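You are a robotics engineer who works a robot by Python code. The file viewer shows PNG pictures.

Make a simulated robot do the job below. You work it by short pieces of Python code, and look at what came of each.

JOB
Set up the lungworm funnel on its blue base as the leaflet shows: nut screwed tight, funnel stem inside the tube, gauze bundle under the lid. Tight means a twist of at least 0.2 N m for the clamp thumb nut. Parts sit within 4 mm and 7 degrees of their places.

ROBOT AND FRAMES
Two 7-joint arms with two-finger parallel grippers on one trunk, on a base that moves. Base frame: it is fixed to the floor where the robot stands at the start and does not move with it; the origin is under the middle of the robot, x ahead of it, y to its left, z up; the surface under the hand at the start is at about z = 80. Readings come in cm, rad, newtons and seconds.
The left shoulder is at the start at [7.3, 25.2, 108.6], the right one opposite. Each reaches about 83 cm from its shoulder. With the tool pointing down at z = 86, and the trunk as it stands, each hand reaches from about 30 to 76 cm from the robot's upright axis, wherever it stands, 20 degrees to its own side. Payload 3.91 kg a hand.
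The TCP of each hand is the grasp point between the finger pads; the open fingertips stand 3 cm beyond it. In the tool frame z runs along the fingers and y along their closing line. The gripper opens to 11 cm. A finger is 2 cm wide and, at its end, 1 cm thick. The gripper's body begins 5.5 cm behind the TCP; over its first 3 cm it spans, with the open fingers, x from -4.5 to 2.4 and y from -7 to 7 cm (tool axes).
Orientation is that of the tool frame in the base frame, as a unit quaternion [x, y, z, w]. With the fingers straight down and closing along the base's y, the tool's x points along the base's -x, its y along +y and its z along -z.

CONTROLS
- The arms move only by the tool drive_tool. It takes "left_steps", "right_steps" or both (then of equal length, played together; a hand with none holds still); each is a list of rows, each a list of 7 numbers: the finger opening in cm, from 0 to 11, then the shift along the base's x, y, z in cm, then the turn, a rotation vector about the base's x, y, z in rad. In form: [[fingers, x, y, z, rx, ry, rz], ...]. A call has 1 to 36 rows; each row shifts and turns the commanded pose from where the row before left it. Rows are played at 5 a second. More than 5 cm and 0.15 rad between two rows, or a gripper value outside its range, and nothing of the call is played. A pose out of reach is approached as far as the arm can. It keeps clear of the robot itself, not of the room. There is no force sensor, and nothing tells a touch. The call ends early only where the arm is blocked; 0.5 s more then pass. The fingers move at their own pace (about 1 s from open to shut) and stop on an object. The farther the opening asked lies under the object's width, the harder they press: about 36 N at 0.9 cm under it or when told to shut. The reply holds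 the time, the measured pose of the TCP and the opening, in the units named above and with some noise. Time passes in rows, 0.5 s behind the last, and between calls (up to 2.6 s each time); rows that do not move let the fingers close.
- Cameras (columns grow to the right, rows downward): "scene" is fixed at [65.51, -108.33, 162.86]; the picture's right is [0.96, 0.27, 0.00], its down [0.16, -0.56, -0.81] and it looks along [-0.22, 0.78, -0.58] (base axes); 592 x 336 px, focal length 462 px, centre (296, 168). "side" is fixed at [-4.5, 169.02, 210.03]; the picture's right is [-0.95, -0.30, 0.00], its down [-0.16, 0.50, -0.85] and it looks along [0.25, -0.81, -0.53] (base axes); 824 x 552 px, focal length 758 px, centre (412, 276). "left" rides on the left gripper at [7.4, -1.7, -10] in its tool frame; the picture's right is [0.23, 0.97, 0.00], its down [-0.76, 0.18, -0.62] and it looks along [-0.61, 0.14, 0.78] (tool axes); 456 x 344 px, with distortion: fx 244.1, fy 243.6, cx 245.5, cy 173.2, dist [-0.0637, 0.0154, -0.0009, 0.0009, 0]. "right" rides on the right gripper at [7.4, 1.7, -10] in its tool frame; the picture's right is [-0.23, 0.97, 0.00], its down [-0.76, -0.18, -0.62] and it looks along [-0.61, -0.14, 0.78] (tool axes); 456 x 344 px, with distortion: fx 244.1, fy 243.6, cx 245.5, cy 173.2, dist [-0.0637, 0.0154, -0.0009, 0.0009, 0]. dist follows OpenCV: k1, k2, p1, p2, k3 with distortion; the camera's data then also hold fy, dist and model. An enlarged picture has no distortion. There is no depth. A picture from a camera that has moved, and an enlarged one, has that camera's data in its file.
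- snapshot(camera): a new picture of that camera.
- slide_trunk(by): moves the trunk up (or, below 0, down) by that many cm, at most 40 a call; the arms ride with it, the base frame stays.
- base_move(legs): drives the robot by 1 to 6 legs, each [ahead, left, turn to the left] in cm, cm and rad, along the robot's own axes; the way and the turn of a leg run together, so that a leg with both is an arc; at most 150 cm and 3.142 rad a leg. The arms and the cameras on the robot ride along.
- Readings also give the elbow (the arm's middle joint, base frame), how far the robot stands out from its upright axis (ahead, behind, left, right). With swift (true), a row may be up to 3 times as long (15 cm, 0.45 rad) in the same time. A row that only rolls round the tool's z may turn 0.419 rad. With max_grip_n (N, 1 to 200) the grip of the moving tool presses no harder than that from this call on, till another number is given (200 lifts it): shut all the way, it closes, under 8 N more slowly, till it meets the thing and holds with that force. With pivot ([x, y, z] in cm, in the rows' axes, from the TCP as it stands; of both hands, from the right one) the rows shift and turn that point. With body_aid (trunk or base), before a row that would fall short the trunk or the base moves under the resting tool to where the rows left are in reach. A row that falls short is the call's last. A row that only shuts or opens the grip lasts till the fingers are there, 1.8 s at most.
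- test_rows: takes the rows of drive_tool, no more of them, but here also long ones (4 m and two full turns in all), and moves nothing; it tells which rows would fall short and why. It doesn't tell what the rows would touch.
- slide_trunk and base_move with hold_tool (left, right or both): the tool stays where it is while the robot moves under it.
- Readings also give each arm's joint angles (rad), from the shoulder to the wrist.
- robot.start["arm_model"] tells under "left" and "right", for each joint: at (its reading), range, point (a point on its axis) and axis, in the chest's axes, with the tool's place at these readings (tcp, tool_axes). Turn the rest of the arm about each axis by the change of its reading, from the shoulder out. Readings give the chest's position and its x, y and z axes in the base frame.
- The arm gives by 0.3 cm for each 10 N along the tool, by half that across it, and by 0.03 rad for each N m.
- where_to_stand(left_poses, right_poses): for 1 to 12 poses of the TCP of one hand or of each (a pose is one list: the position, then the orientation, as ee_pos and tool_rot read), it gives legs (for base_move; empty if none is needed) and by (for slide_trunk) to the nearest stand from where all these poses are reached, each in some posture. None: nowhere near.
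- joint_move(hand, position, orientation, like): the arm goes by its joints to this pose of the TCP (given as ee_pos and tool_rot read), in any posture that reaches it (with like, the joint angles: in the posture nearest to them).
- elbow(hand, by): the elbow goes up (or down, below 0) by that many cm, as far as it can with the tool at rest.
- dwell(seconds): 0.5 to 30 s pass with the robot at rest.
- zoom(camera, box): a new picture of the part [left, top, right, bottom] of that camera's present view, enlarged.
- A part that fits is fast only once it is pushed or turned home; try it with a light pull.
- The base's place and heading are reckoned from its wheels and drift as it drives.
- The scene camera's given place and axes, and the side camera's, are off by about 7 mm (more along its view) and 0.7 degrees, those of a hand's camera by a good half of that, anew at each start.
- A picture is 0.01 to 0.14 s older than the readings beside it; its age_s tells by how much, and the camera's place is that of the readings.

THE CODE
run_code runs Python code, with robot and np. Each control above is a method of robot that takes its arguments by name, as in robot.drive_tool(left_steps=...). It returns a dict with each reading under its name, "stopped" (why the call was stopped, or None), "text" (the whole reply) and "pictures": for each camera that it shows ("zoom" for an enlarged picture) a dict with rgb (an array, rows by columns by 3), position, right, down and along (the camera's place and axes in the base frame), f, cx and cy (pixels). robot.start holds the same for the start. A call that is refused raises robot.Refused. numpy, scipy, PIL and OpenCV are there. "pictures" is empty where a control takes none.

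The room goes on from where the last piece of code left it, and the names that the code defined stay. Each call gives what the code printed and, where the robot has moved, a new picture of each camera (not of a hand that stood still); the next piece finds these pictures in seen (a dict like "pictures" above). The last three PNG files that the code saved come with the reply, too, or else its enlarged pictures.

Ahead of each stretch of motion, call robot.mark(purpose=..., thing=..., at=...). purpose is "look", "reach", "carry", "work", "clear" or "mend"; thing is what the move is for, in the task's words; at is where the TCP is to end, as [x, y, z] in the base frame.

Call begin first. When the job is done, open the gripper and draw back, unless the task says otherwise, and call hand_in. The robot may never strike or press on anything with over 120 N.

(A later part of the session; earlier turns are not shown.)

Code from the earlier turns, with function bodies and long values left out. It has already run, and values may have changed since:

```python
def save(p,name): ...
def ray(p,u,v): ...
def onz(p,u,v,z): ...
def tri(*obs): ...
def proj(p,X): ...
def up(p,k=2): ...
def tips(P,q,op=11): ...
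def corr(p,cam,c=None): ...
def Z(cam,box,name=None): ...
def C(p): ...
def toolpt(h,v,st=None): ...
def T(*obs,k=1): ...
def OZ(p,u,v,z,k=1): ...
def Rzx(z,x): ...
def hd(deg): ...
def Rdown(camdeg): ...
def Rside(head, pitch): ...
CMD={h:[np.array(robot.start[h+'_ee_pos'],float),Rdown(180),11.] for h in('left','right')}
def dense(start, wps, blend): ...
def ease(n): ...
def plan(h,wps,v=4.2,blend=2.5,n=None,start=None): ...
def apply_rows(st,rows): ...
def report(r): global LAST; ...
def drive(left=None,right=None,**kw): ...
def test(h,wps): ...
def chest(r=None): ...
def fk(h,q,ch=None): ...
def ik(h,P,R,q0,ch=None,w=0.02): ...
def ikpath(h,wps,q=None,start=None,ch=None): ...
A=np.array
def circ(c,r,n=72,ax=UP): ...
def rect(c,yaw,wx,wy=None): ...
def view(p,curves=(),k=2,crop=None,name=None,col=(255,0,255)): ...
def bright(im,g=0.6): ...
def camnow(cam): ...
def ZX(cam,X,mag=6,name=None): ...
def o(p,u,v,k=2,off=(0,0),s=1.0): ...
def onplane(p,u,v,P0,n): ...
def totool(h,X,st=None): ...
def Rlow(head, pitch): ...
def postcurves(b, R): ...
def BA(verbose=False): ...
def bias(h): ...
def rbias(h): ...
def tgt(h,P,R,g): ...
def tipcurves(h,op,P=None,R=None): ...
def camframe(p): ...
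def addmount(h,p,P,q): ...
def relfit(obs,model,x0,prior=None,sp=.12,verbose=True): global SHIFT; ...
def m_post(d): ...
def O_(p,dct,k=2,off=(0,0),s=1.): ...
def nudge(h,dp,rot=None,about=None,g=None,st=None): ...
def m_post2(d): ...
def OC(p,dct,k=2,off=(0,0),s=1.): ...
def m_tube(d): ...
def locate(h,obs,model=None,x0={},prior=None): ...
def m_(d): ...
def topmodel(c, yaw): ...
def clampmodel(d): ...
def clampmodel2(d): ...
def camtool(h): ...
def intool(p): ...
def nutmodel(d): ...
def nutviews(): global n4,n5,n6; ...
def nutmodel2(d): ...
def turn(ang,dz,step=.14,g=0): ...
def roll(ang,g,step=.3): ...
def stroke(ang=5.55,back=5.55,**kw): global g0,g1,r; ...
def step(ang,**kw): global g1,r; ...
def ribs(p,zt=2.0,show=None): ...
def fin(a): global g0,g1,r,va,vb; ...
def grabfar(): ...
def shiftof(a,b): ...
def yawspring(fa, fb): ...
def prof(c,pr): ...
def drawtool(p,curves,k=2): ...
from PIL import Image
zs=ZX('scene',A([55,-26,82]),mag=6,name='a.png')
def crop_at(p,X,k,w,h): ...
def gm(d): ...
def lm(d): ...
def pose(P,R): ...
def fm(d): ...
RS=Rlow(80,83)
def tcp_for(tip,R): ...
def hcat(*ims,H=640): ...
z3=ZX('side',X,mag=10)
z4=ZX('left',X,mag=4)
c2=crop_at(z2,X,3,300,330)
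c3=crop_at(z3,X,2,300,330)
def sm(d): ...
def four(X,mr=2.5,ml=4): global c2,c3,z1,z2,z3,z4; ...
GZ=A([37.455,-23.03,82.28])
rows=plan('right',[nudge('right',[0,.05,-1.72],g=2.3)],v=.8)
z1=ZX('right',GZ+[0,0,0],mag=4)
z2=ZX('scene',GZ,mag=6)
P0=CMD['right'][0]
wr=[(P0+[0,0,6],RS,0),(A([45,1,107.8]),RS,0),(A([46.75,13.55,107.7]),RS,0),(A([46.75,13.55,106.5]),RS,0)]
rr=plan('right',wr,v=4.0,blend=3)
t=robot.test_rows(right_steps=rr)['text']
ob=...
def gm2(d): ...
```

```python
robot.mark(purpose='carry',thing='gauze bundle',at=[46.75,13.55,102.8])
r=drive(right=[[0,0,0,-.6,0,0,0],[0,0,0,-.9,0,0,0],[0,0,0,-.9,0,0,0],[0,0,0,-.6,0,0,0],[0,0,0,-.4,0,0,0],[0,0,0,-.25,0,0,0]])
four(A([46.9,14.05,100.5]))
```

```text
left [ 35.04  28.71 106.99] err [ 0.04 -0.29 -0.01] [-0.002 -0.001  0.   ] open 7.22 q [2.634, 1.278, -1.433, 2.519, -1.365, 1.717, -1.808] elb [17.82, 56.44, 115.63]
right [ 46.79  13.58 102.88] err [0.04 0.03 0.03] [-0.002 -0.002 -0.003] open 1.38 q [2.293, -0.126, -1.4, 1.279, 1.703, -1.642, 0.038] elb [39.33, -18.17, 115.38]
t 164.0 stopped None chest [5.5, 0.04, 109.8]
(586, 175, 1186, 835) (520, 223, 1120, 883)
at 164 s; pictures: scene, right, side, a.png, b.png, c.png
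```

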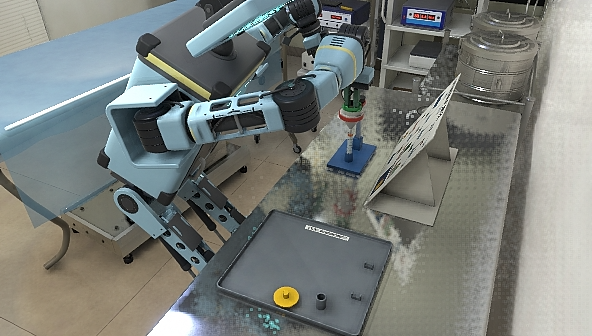

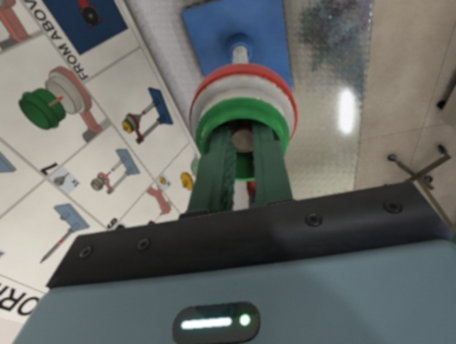

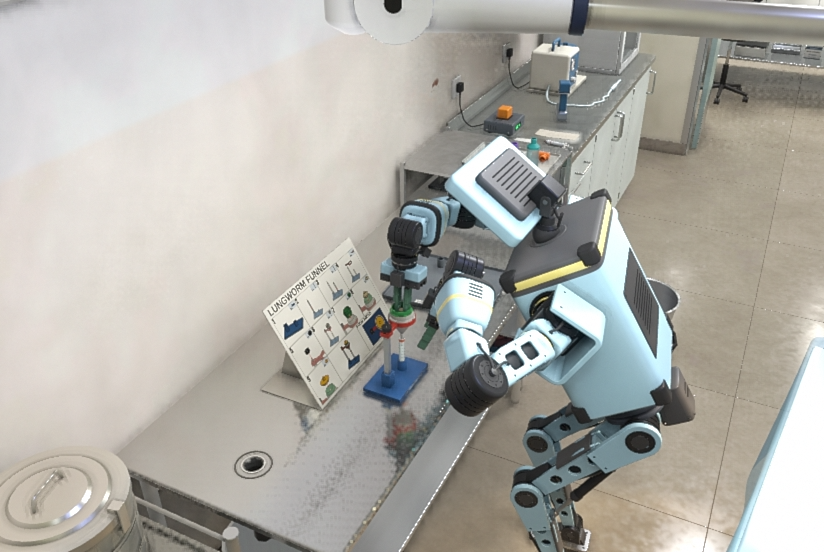

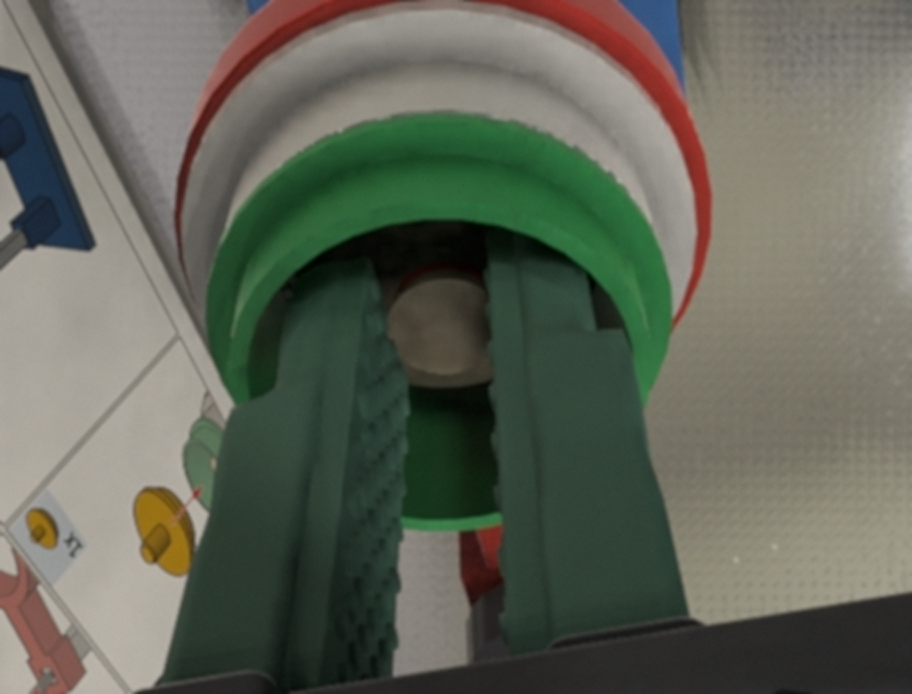

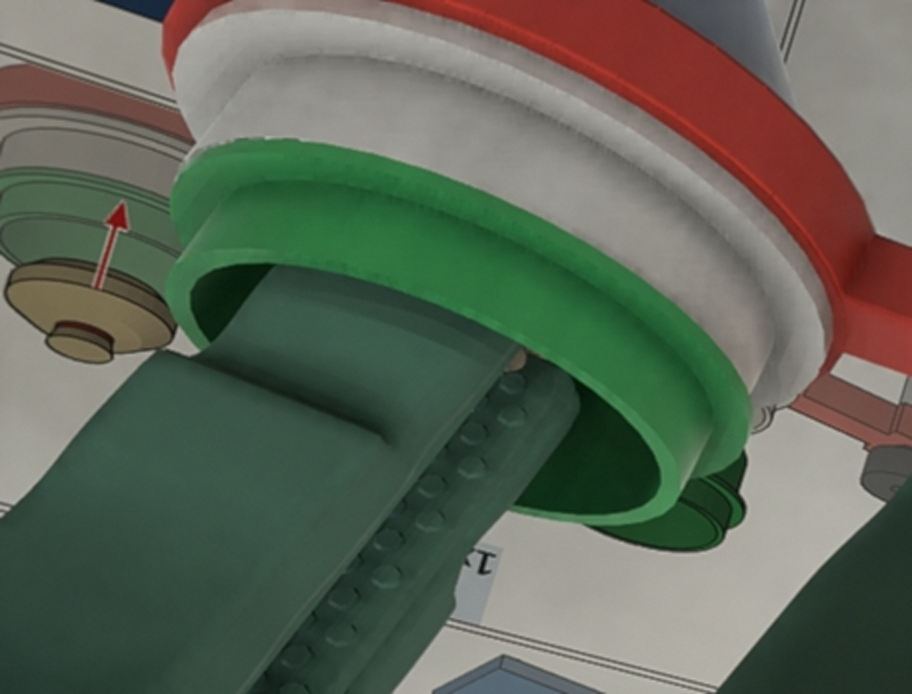

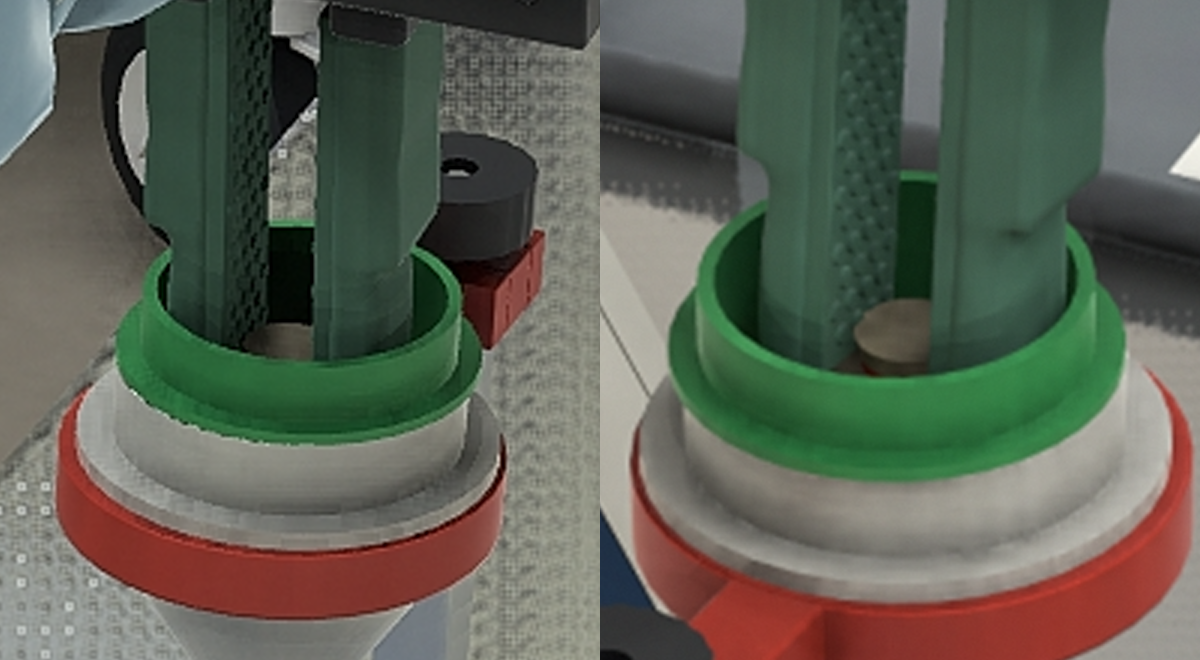

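```python
LD=A([43.79,-43.19,82.6])
robot.mark(purpose='clear',thing='gauze bundle',at=[46.85,13.4,106.5])
r=drive(right=[[0,.09,0,-.06,0,0,0],[1.85,0,0,0,0,0,0]])
P0=CMD['right'][0]
wr=[(P0+[0,-.2,4.2],RS,1.85),(A([46,1,107]),RS,2.4),(tcp_for(LD+[0,2,8],RS),RS,3),(tcp_for(LD+[0,0,1.2],RS),RS,3)]
rr=plan('right',wr,v=4.0,blend=1.5)
st=CMD['right'];out=[]
for r_ in rr: st=apply_rows(st,[r_]);out.append(st[0].round(1).tolist()+[round(st[2],2)])
print(out)
t=robot.test_rows(right_steps=rr)['text'];print(t)
four(A([46.9,14.05,100.5]))
```

```text
left [ 35.03  28.7  106.99] err [ 0.03 -0.3  -0.01] [-0.002 -0.001 -0.002] open 7.22 q [2.634, 1.278, -1.433, 2.519, -1.365, 1.717, -1.808] elb [17.82, 56.44, 115.63]
right [ 46.83  13.52 102.68] err [-0.01 -0.03 -0.11] [-0.    -0.    -0.004] open 1.88 q [2.29, -0.127, -1.4, 1.272, 1.702, -1.641, 0.033] elb [39.52, -17.98, 115.49]
t 164.7 stopped None chest [5.49, 0.03, 109.8]
[[46.8, 13.5, 103.7, 1.85], [46.8, 13.4, 105.6, 1.85], [46.7, 11.9, 107.0, 1.92], [46.5, 8.1, 107.0, 2.08], [46.2, 4.3, 107.0, 2.25], [46.0, 0.5, 106.8, 2.41], [45.8, -3.1, 105.7, 2.46], [45.6, -6.7, 104.6, 2.51], [45.4, -10.3, 103.4, 2.56], [45.2, -13.9, 102.3, 2.61], [45.0, -17.6, 101.1, 2.66], [44.8, -21.2, 100.0, 2.71], [44.6, -24.8, 98.9, 2.76], [44.4, -28.4, 97.7, 2.81], [44.2, -32.0, 96.6, 2.87], [44.0, -35.6, 95.4, 2.92], [43.8, -39.3, 94.3, 2.97], [43.7, -41.9, 92.2, 3.0], [43.7, -42.7, 89.5, 3.0], [43.7, -43.3, 87.7, 3.0], [43.7, -43.6, 86.8, 3.0]]
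every row is in reach
(586, 175, 1186, 835) (520, 223, 1120, 883)
at 165 s; pictures: scene, right, side, a.png, b.png, c.png
```

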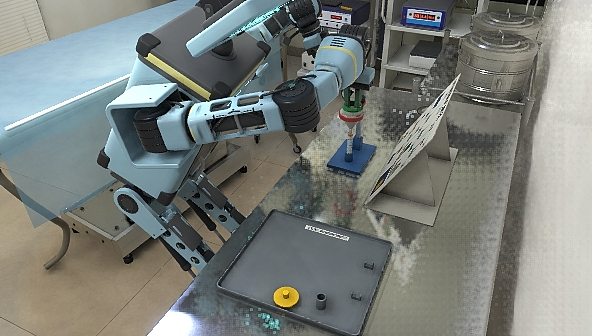

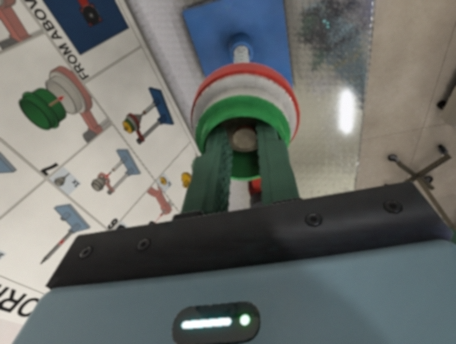

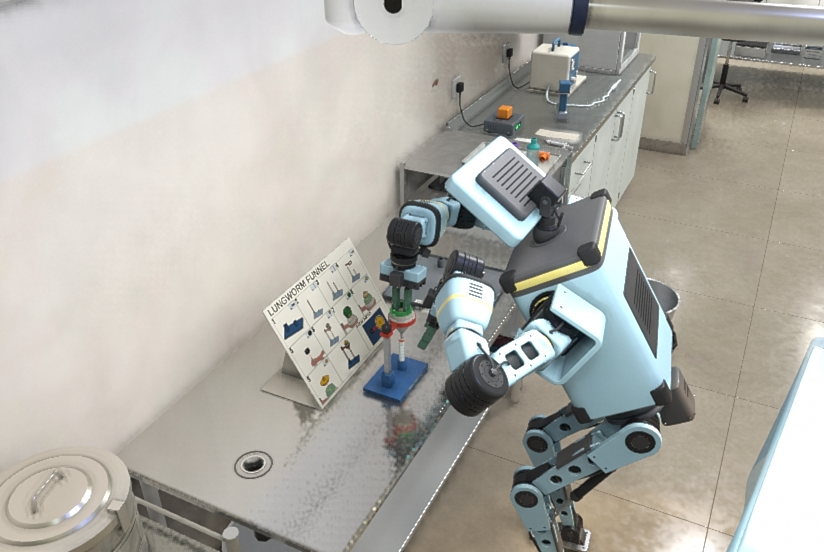

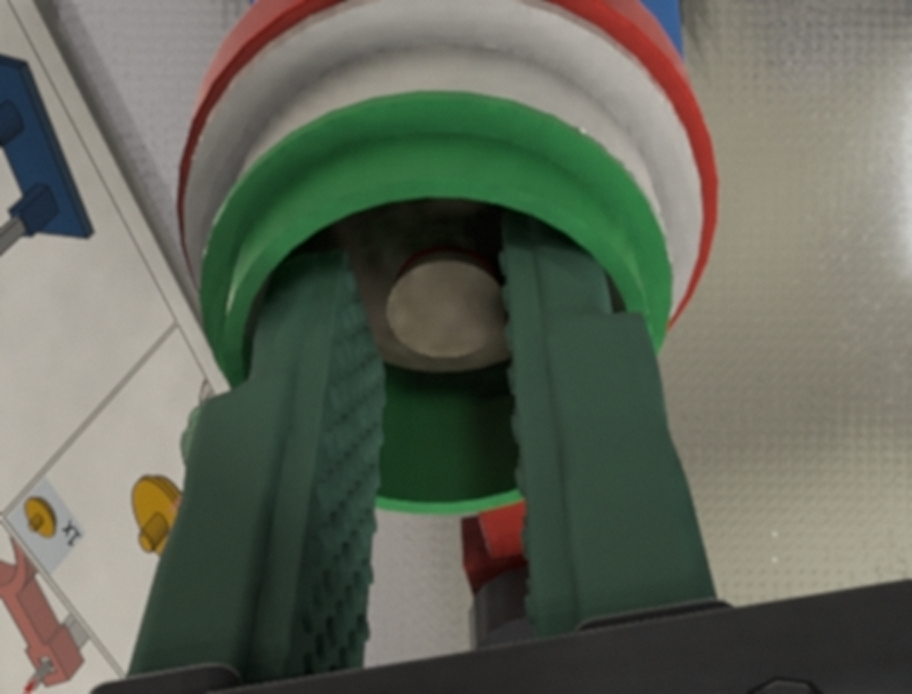

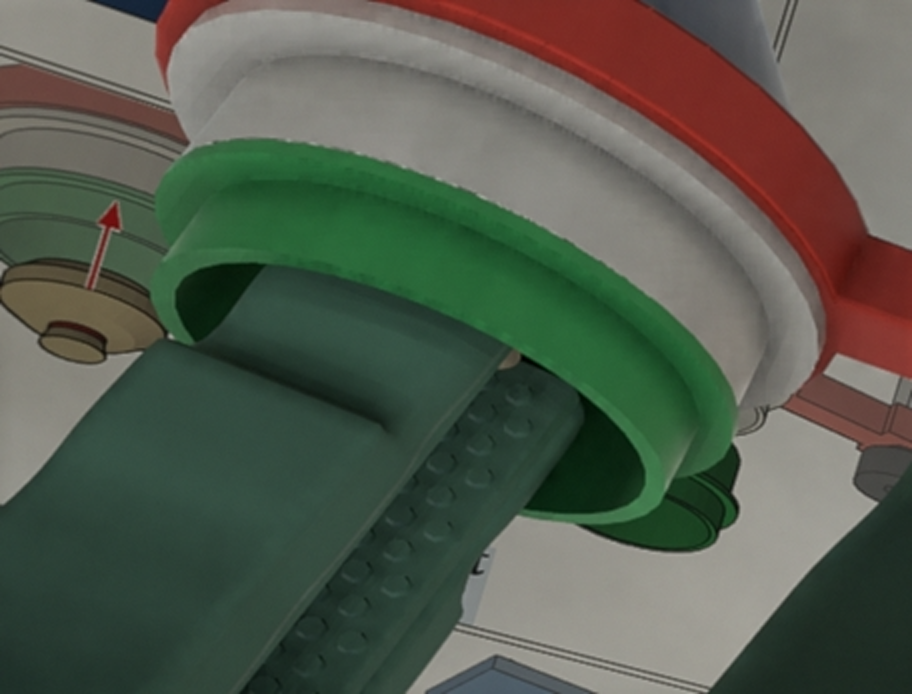

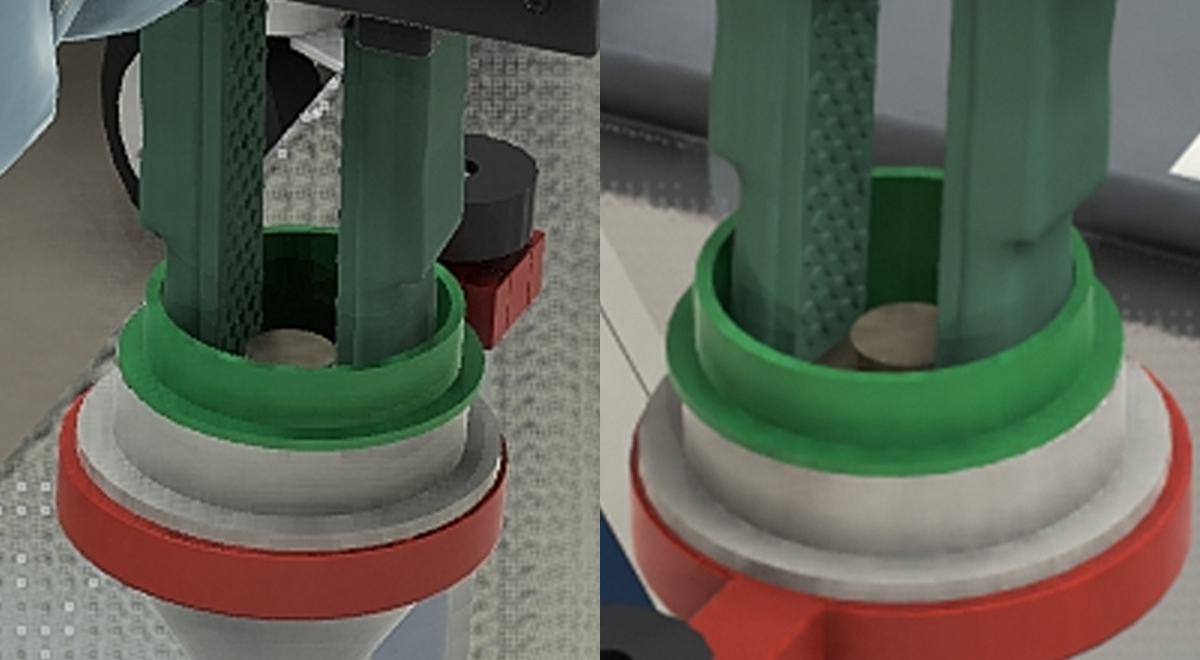

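```python
P0=CMD['right'][0]
first=[[1.85,.02,.08,.4,0,0,0],[1.85,0,.02,1.0,0,0,0]]
st=apply_rows(CMD['right'],first)
wr=[(P0+[0,.1,4.4],RS,1.85),(A([46,1,107]),RS,2.4),(tcp_for(LD+[0,2,8],RS),RS,3),(tcp_for(LD+[0,0,1.2],RS),RS,3)]
rr=first+plan('right',wr,v=4.0,blend=1.5,start=st)
robot.mark(purpose='reach',thing='lid',at=list(map(float,wr[-1][0].round(1))))
r=drive(right=rr)
X=A([46.9,14.1,98.5])
zf=ZX('left',X,mag=3.3);zf2=ZX('side',X,mag=10);zf3=ZX('scene',X,mag=6)
Image.fromarray(hcat(view(zf,[],k=2)[::-1,::-1],view(zf2,[],k=1)[:,230:600],view(zf3,[],k=2)[:,400:790])).save('a.png')
z1=ZX('right',LD+[0,0,0],mag=3);z2=ZX('scene',LD+[0,0,.5],mag=6)
LP=[(82.53,.69),(81.25,.69),(81.25,2.79)]
cv=prof(LD,LP)+tipcurves('right',2.96)
view(z1,cv,k=2,name='b.png')
view(z2,cv,k=3,crop=crop_at(z2,LD+[0,0,0],3,340,360),name='c.png');
```

```text
left [ 35.04  28.71 106.99] err [ 0.04 -0.29 -0.01] [-0.002 -0.001  0.   ] open 7.22 q [2.63, 1.279, -1.436, 2.52, -1.37, 1.716, -1.808] elb [17.91, 56.2, 115.4]
right [ 43.83 -43.63  86.88] err [ 0.1  -0.08  0.1 ] [-0.004  0.004 -0.004] open 2.89 q [1.805, 1.417, -1.34, 1.913, 1.602, -1.456, -0.909] elb [15.14, -57.85, 107.33]
t 169.5 stopped None chest [5.54, -0.04, 109.92]
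at 170 s; pictures: scene, right, side, a.png, b.png, c.png
```

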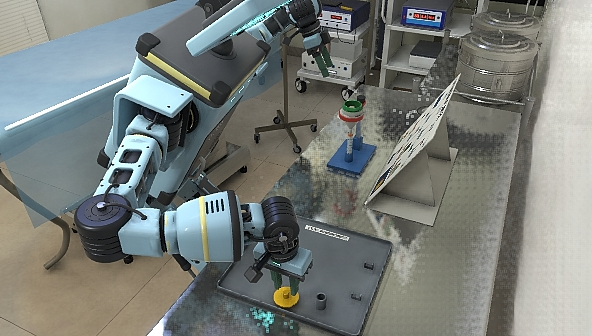

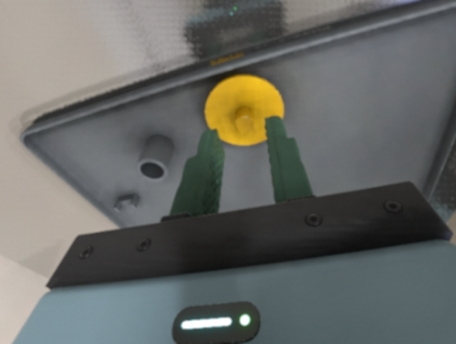

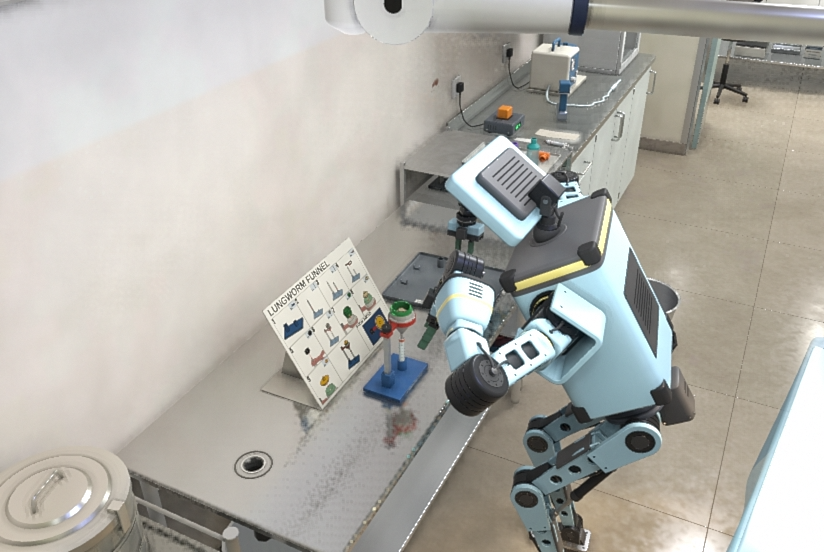

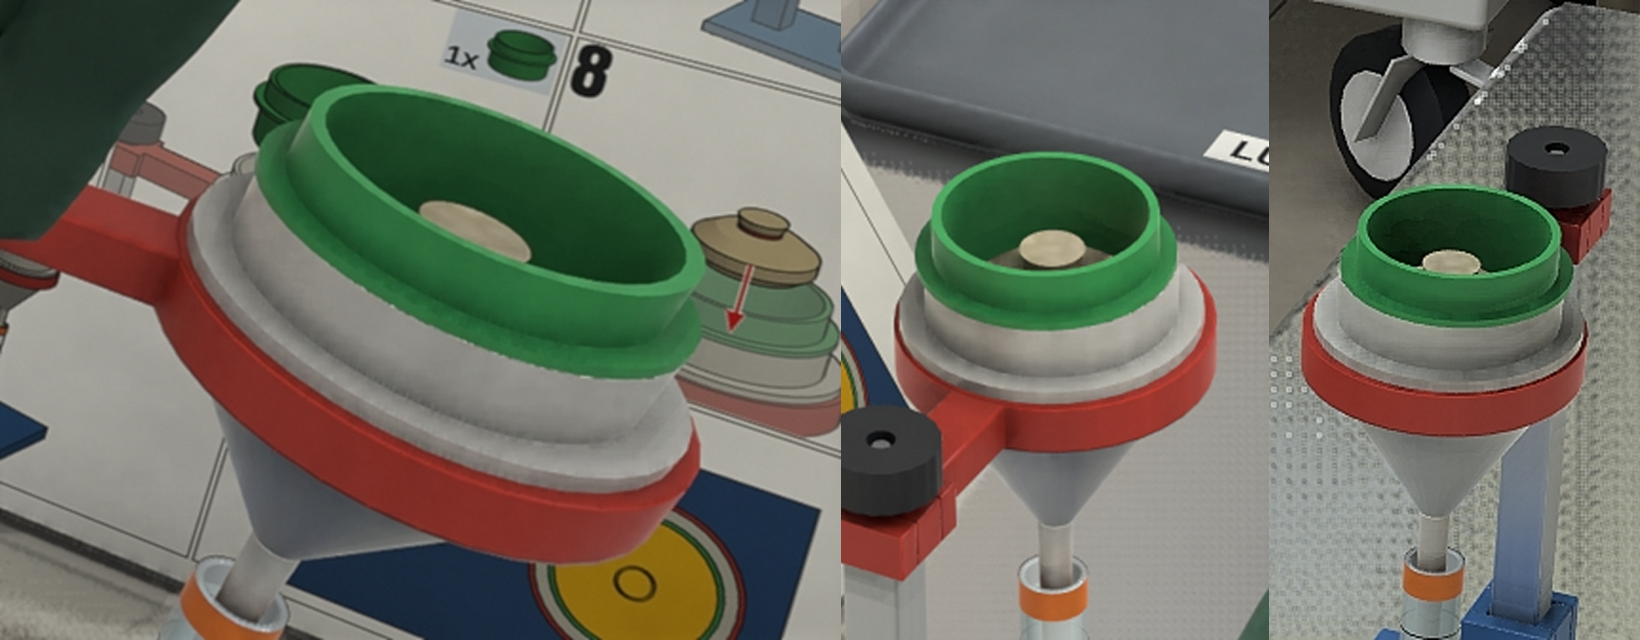

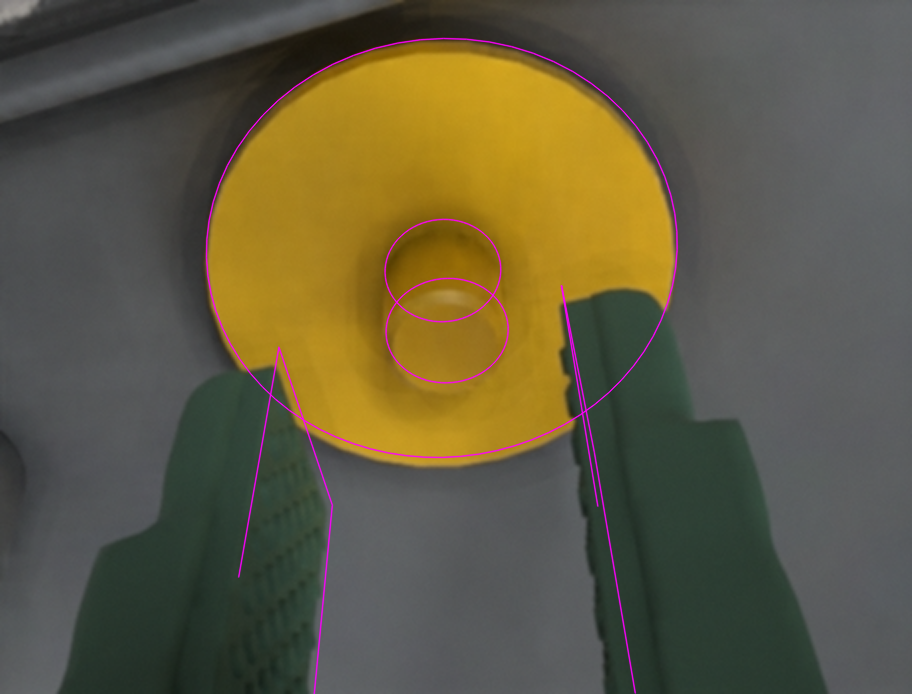

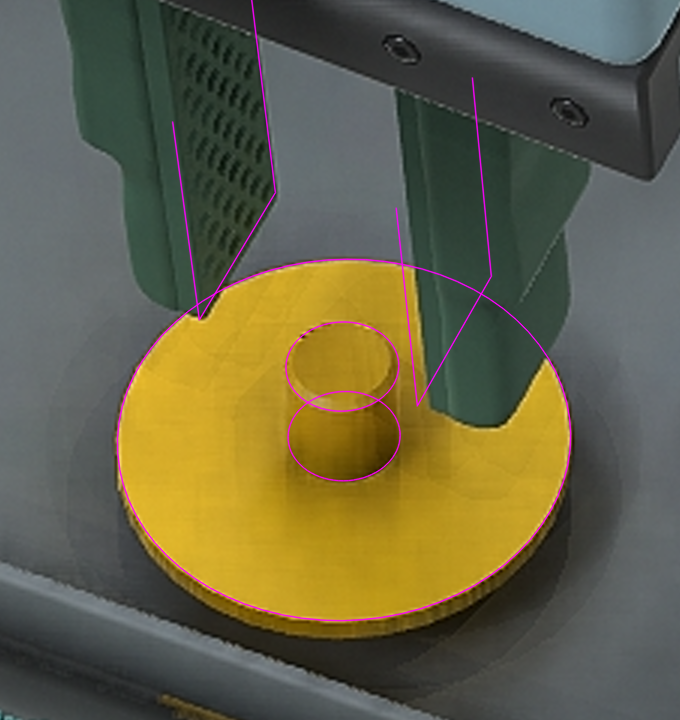

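```python
robot.mark(purpose='reach',thing='lid',at=[43.6,-43.5,84.5])
rows=plan('right',[nudge('right',[-.12,.05,-2.27],g=2.3)],v=1.0)
r=drive(right=rows)
r=drive(right=[[0,0,0,0,0,0,0]],max_grip_n=20)
z1=ZX('right',LD+[0,0,-.5],mag=3);z2=ZX('scene',LD,mag=6)
view(z1,[],k=2,name='b.png')
view(z2,[],k=3,crop=crop_at(z2,LD-[0,0,.5],3,340,360),name='c.png');
```

```text
left [ 35.04  28.71 106.98] err [ 0.04 -0.29 -0.02] [-0.002 -0.001  0.   ] open 7.22 q [2.63, 1.278, -1.436, 2.52, -1.37, 1.716, -1.808] elb [17.91, 56.2, 115.4]
right [ 43.68 -43.57  84.42] err [ 0.07 -0.07 -0.09] [-0.003 -0.003 -0.002] open 2.41 q [1.756, 1.419, -1.36, 1.915, 1.573, -1.389, -0.913] elb [14.85, -57.63, 107.07]
t 170.8 stopped None chest [5.54, -0.04, 109.92]
left [ 35.04  28.71 106.98] err [ 0.04 -0.29 -0.02] [-0.002 -0.001  0.   ] open 7.22 q [2.63, 1.279, -1.436, 2.52, -1.37, 1.716, -1.808] elb [17.91, 56.2, 115.4]
right [ 43.67 -43.58  84.42] err [ 0.06 -0.08 -0.09] [-0.003 -0.003 -0.002] open 1.28 q [1.758, 1.419, -1.36, 1.915, 1.573, -1.389, -0.913] elb [14.85, -57.63, 107.07]
t 171.9 stopped None chest [5.54, -0.04, 109.92]
at 172 s; pictures: scene, right, side, b.png, c.png
```

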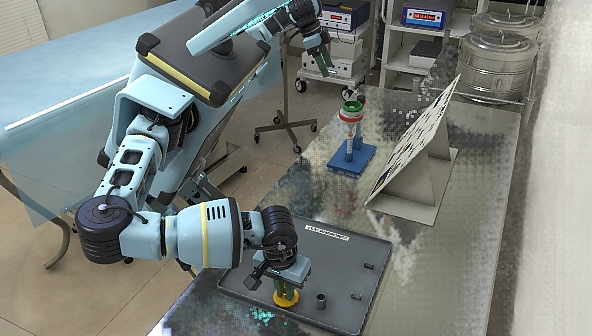

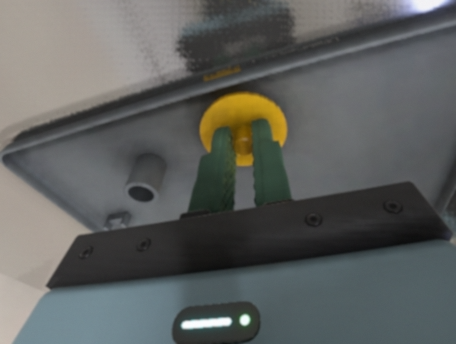

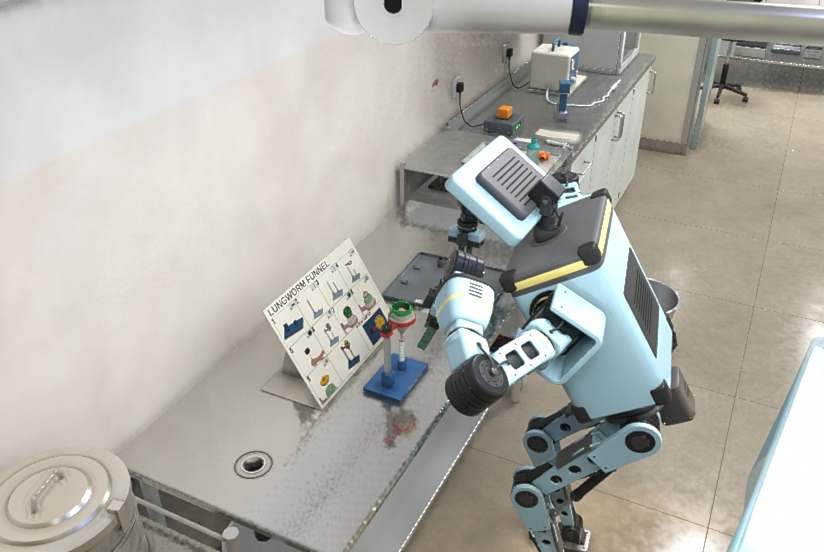

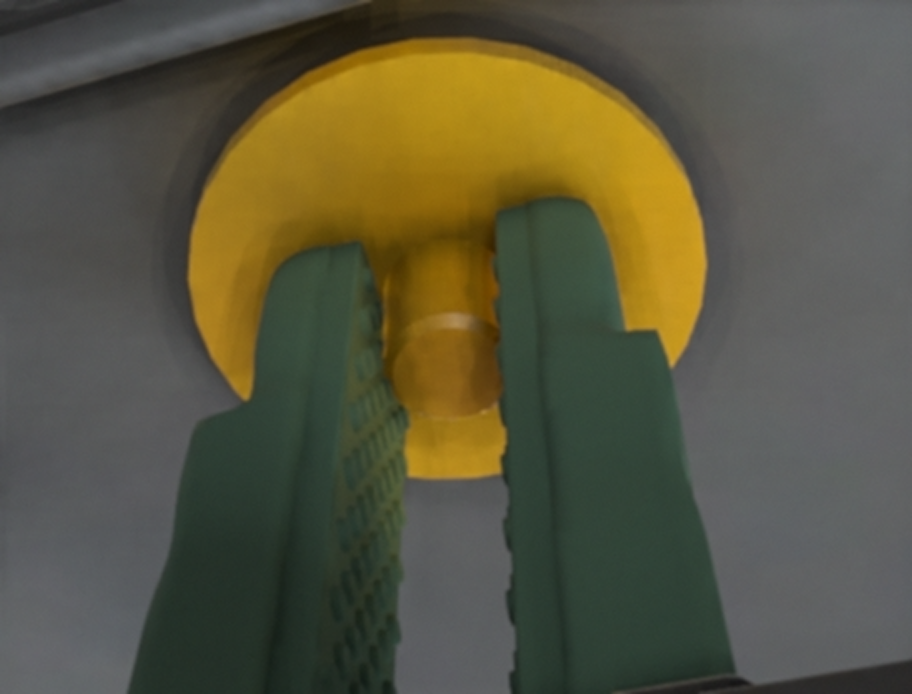

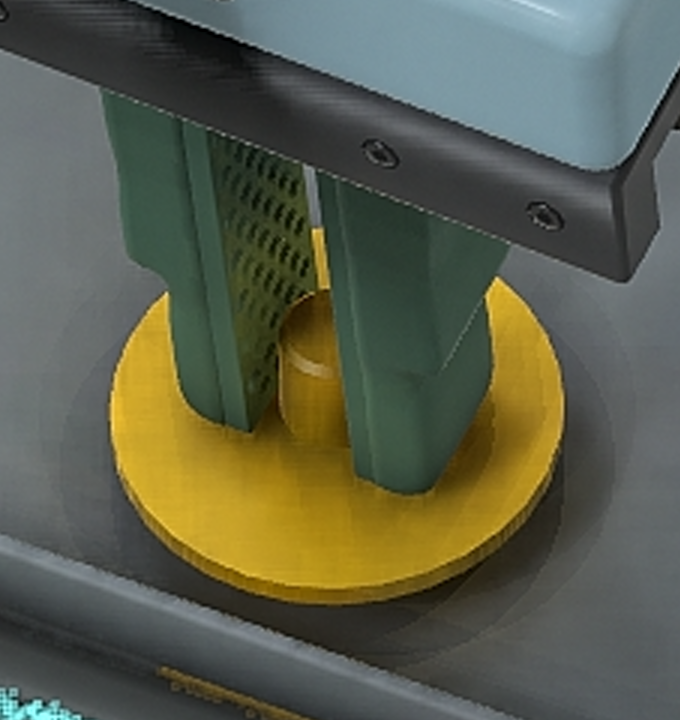

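```python
P0=CMD['right'][0]
wr=[(P0+[0,0,6],RS,0),(A([46,-1,107.4]),RS,0),(A([46.85,13.43,107.3]),RS,0),(A([46.85,13.43,106.1]),RS,0)]
rr=plan('right',wr,v=4.0,blend=3)
t=robot.test_rows(right_steps=rr)['text'];print(t)
if t.startswith('every'):
    robot.mark(purpose='carry',thing='lid',at=[46.85,13.43,106.1])
    r=drive(right=rr)
    four(A([46.9,14.05,102.0]))
```

```text
every row is in reach
left [ 35.05  28.69 107.  ] err [ 0.05 -0.31  0.  ] [-0.002 -0.001 -0.002] open 7.22 q [2.642, 1.274, -1.426, 2.512, -1.354, 1.724, -1.81] elb [18.08, 56.39, 115.26]
right [ 46.97  13.43 105.91] err [ 0.12  0.   -0.19] [-0.003 -0.003 -0.002] open 1.28 q [2.36, -0.136, -1.374, 1.225, 1.751, -1.682, 0.014] elb [38.67, -17.85, 117.13]
t 176.3 stopped None chest [5.68, -0.03, 109.46]
(592, 182, 1192, 842) (528, 226, 1128, 886)
at 176 s; pictures: scene, right, side, a.png, b.png, c.png
```

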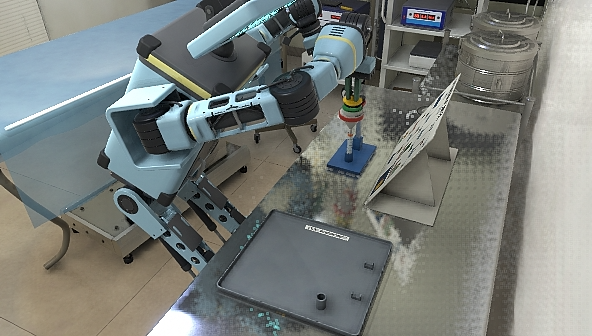

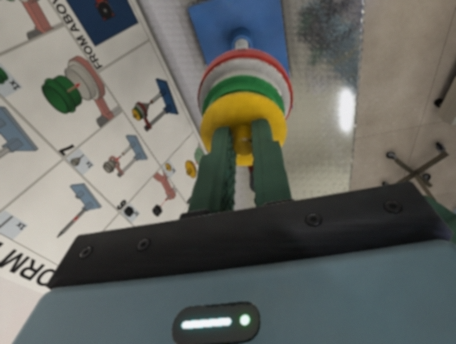

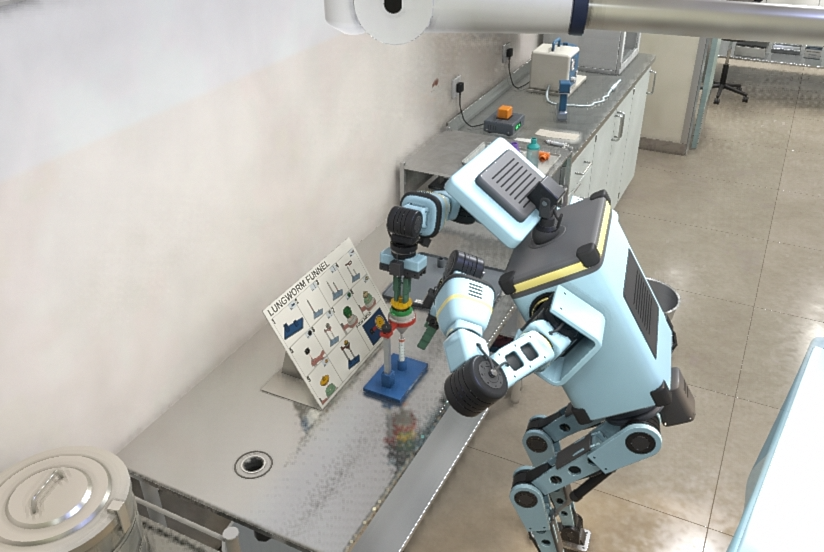

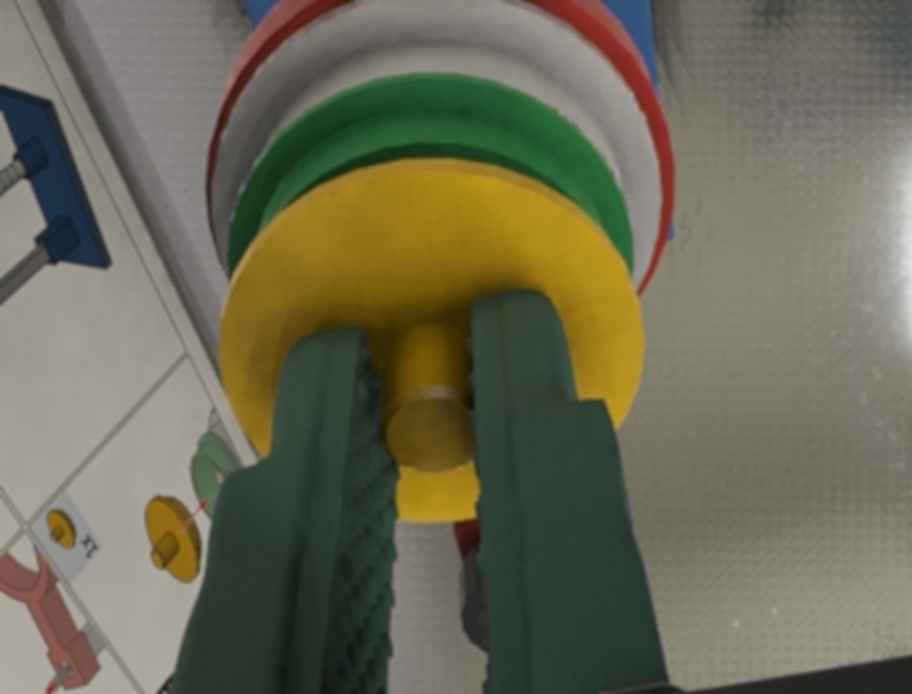

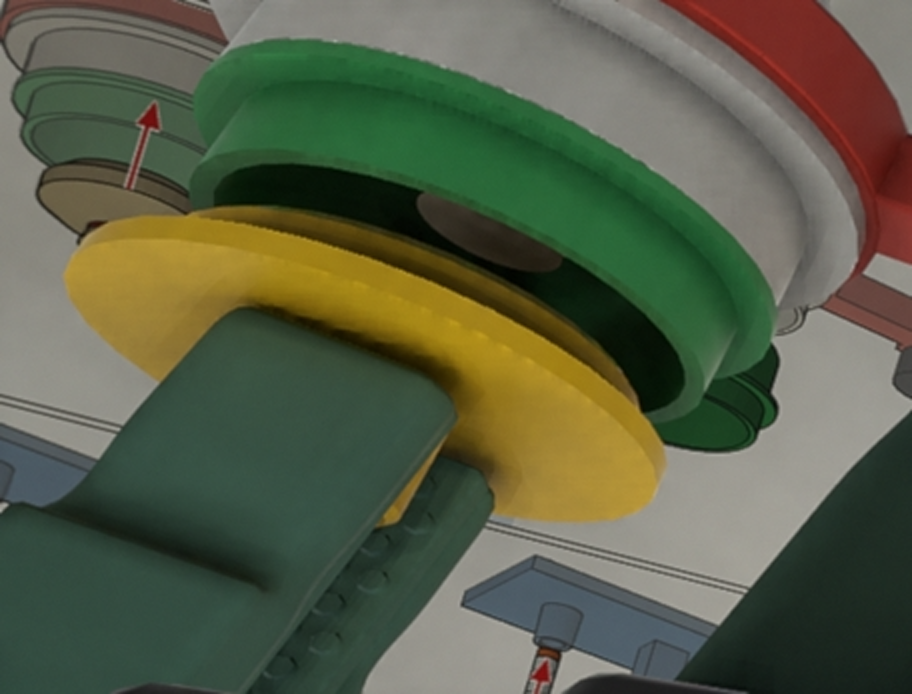

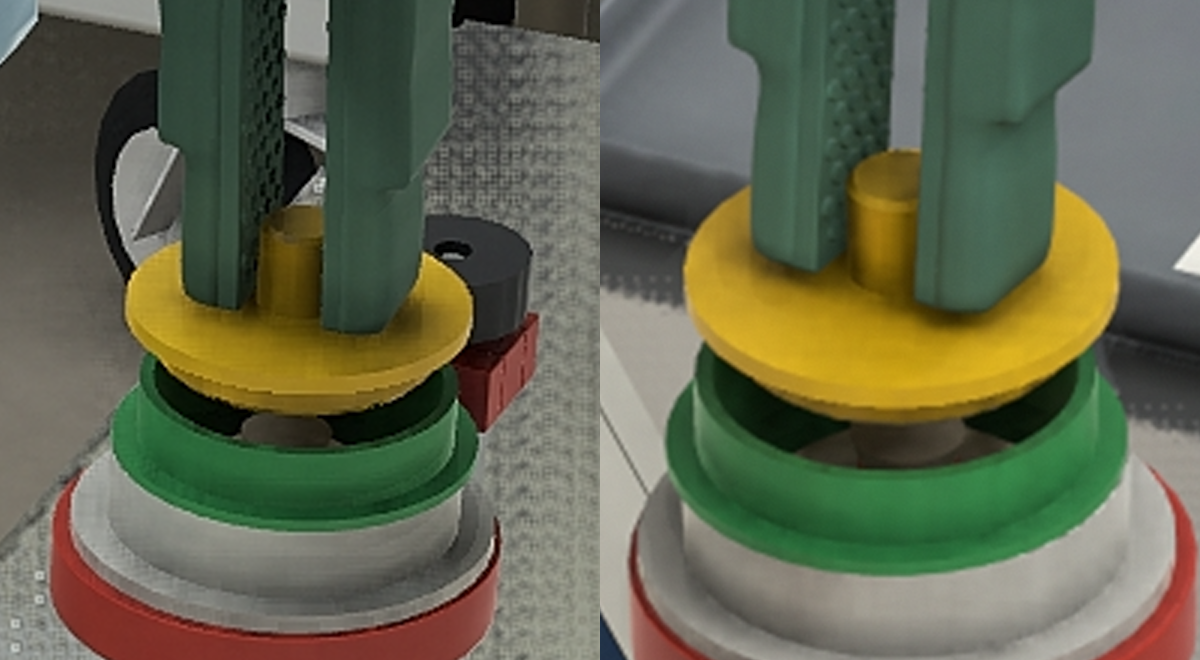

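```python
ob=OC(z1,{'si':[(435,143),(330,177),(540,180)],'sf':[(435,72),(229,255),(634,258)],'lb':[(435,158)],'lt':[(435,168),(219,345),(644,340),(435,522)]},k=2,s=1.)
ob+=OC(z4,{'si':[(214,195),(290,164),(420,192),(565,256),(684,380)],'so':[(189,185),(705,385)],'lt':[(66,275),(150,237),(400,293),(600,413),(660,480),(560,521)],'lb':[(150,215),(400,270),(600,380)],'pl':[(240,206),(400,238),(560,315)]},k=2,s=1.2)
ob+=OC(z2,{'si':[(155,372),(445,386),(298,447)],'so':[(140,370),(460,388)],'lt':[(125,297),(473,310),(300,386)],'lb':[(300,400)],'pl':[(300,415)]},k=3,off=c2[:2],s=.6)
ob+=OC(z3,{'si':[(713,370),(1079,360),(897,468)],'so':[(696,370),(1097,360)],'lt':[(684,268),(1119,256),(900,391)],'lb':[(900,409)],'pl':[(900,423)]},k=2,off=(c3[0]-600,c3[1]),s=.9)
def lm2(d):
    Sc=A([d['sx'],d['sy'],101.4]);G_=Sc+[d['dx'],d['dy'],d['dz']];u=A([d['tx'],d['ty'],1]);u/=np.linalg.norm(u)
    return dict(si=circ(Sc,2.35,n=144),so=circ(Sc,2.585,n=144),sf=circ(Sc-[0,0,1.2],2.98,n=144),lb=circ(G_,2.79,n=144,ax=u),lt=circ(G_+u*.3,2.79,n=144,ax=u),pl=circ(G_-u*d['hp'],d['rp'],n=144,ax=u))
F=relfit(ob,lm2,dict(sx=46.95,sy=13.95,dx=0,dy=0,dz=1.1,tx=0,ty=0,hp=.6,rp=2.25),prior=dict(tx=.03,ty=.03,hp=.1))
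M=lm2(F)
view(z4,[v+SHIFT['left'] for v in M.values()],k=2,name='a.png');view(z1,[v+SHIFT['right'] for v in M.values()],k=2,name='b.png');
```

```text
{'sx': (47.034, 0.064), 'sy': (13.863, 0.077), 'dx': (-0.05, 0.014), 'dy': (-0.126, 0.017), 'dz': (1.174, 0.016), 'tx': (0.001, 0.006), 'ty': (-0.008, 0.006), 'hp': (0.581, 0.051), 'rp': (2.266, 0.083)}
cam shifts {'left': [0.12, 0.1, -0.06], 'right': [-0.03, -0.04, -0.26], 'scene': [-0.07, -0.12, -0.16], 'side': [-0.02, 0.06, -0.08]}
[('ri', 'si', [-5.0]), ('ri', 'si', [-2.8]), ('ri', 'si', [-2.3]), ('ri', 'sf', [4.1]), ('ri', 'sf', [1.5]), ('ri', 'sf', [-1.4]), ('ri', 'lb', [2.5]), ('ri', 'lt', [1.5]), ('ri', 'lt', [-0.2]), ('ri', 'lt', [2.2]), ('ri', 'lt', [-0.5]), ('le', 'si', [1.1]), ('le', 'si', [-0.6]), ('le', 'si', [0.5]), ('le', 'si', [0.2]), ('le', 'si', [-0.6]), ('le', 'so', [2.2]), ('le', 'so', [-0.4]), ('le', 'lt', [-1.4]), ('le', 'lt', [-0.7]), ('le', 'lt', [-2.0]), ('le', 'lt', [3.0]), ('le', 'lt', [0.2]), ('le', 'lt', [1.1]), ('le', 'lb', [-0.5]), ('le', 'lb', [0.4]), ('le', 'lb', [2.1]), ('le', 'pl', [-0.2]), ('le', 'pl', [-0.4]), ('le', 'pl', [-0.7]), ('sc', 'si', [0.1]), ('sc', 'si', [-0.5]), ('sc', 'si', [0.4]), ('sc', 'so', [-0.2]), ('sc', 'so', [-0.6]), ('sc', 'lt', [-0.9]), ('sc', 'lt', [0.2]), ('sc', 'lt', [-1.2]), ('sc', 'lb', [-0.2]), ('sc', 'pl', [0.6]), ('si', 'si', [-0.7]), ('si', 'si', [-0.2]), ('si', 'si', [1.5]), ('si', 'so', [-0.0]), ('si', 'so', [-0.1]), ('si', 'lt', [-0.2]), ('si', 'lt', [-0.6]), ('si', 'lt', [-1.4]), ('si', 'lb', [-0.5]), ('si', 'pl', [0.1])]
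at 176 s; pictures: a.png, b.png
```

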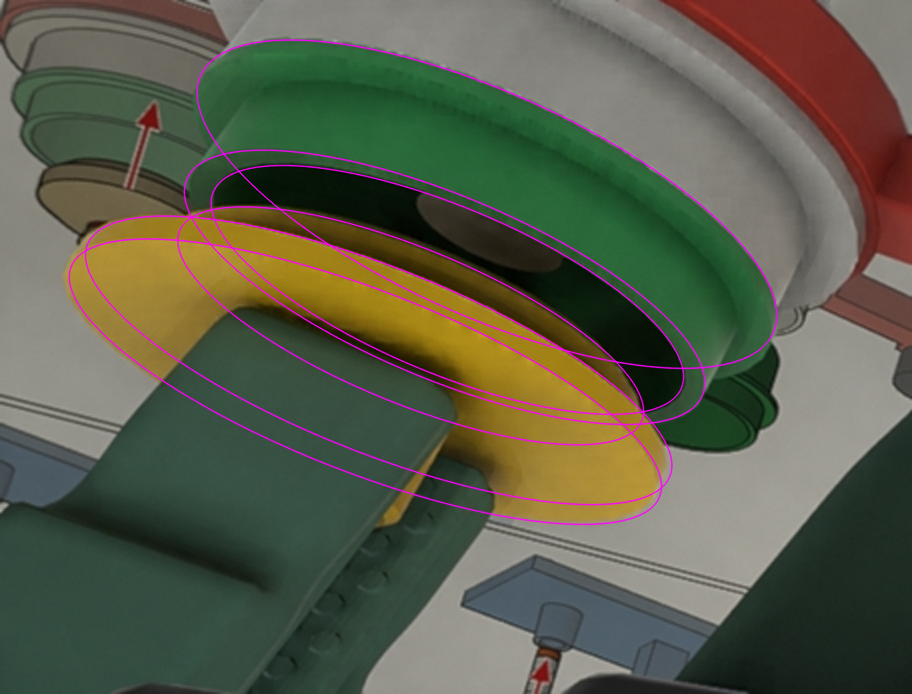

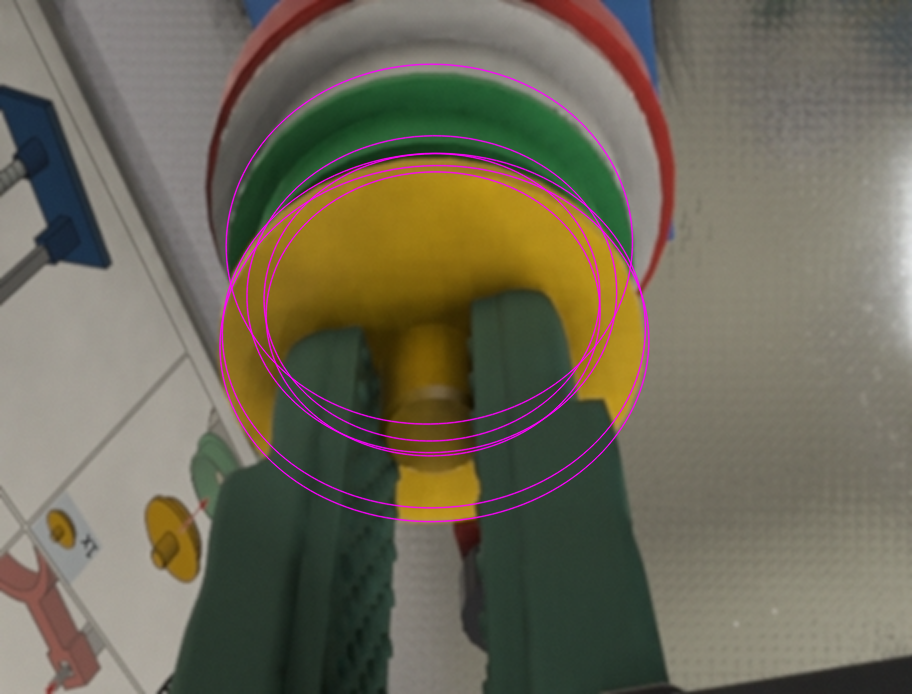

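```python
ob2=[(o_,('so' if (k=='si' and o_[0]['cam']=='right') else k)) for o_,k in ob]
F=relfit(ob2,lm2,dict(sx=46.95,sy=13.95,dx=0,dy=0,dz=1.1,tx=0,ty=0,hp=.6,rp=2.25),prior=dict(tx=.03,ty=.03,hp=.1))
```

```text
{'sx': (47.036, 0.064), 'sy': (13.93, 0.077), 'dx': (-0.043, 0.014), 'dy': (-0.195, 0.017), 'dz': (1.123, 0.017), 'tx': (0.002, 0.007), 'ty': (-0.007, 0.006), 'hp': (0.588, 0.052), 'rp': (2.234, 0.083)}
cam shifts {'left': [0.1, 0.06, -0.02], 'right': [0.0, 0.01, -0.22], 'scene': [-0.08, -0.11, -0.14], 'side': [-0.03, 0.04, -0.05]}
[('ri', 'so', [-1.4]), ('ri', 'so', [1.4]), ('ri', 'so', [2.6]), ('ri', 'sf', [-1.1]), ('ri', 'sf', [0.8]), ('ri', 'sf', [-1.0]), ('ri', 'lb', [0.3]), ('ri', 'lt', [-0.8]), ('ri', 'lt', [0.1]), ('ri', 'lt', [1.0]), ('ri', 'lt', [0.6]), ('le', 'si', [0.1]), ('le', 'si', [-1.8]), ('le', 'si', [-0.5]), ('le', 'si', [-0.5]), ('le', 'si', [0.3]), ('le', 'so', [1.2]), ('le', 'so', [0.5]), ('le', 'lt', [0.2]), ('le', 'lt', [0.2]), ('le', 'lt', [-1.7]), ('le', 'lt', [2.9]), ('le', 'lt', [-0.9]), ('le', 'lt', [0.1]), ('le', 'lb', [0.6]), ('le', 'lb', [0.8]), ('le', 'lb', [2.1]), ('le', 'pl', [0.0]), ('le', 'pl', [-0.3]), ('le', 'pl', [-1.1]), ('sc', 'si', [0.1]), ('sc', 'si', [-0.3]), ('sc', 'si', [-0.7]), ('sc', 'so', [-0.1]), ('sc', 'so', [-0.5]), ('sc', 'lt', [-0.8]), ('sc', 'lt', [0.1]), ('sc', 'lt', [-0.7]), ('sc', 'lb', [0.3]), ('sc', 'pl', [0.9]), ('si', 'si', [-0.4]), ('si', 'si', [-0.4]), ('si', 'si', [1.6]), ('si', 'so', [0.2]), ('si', 'so', [-0.3]), ('si', 'lt', [-0.6]), ('si', 'lt', [-0.3]), ('si', 'lt', [-1.3]), ('si', 'lb', [-0.4]), ('si', 'pl', [-0.2])]
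at 176 s; pictures: none, as the robot has not moved
```

```python
robot.mark(purpose='carry',thing='lid',at=[46.9,13.6,105.0])
r=drive(right=[[0,.02,.12,-.15,0,0,0],[0,0,.05,-.2,0,0,0]])
four(A([46.9,14.05,102.0]))
```

```text
left [ 35.05  28.7  106.98] err [ 0.05 -0.3  -0.02] [-0.002 -0.001  0.   ] open 7.22 q [2.642, 1.274, -1.426, 2.512, -1.354, 1.724, -1.81] elb [18.08, 56.39, 115.26]
right [ 47.04  13.63 105.53] err [ 0.17  0.03 -0.22] [-0.003 -0.003 -0.002] open 1.28 q [2.354, -0.145, -1.377, 1.213, 1.747, -1.681, 0.009] elb [38.33, -17.61, 116.93]
t 177.1 stopped None chest [5.69, -0.02, 109.46]
(592, 182, 1192, 842) (528, 226, 1128, 886)
at 177 s; pictures: scene, side, a.png, b.png, c.png
```

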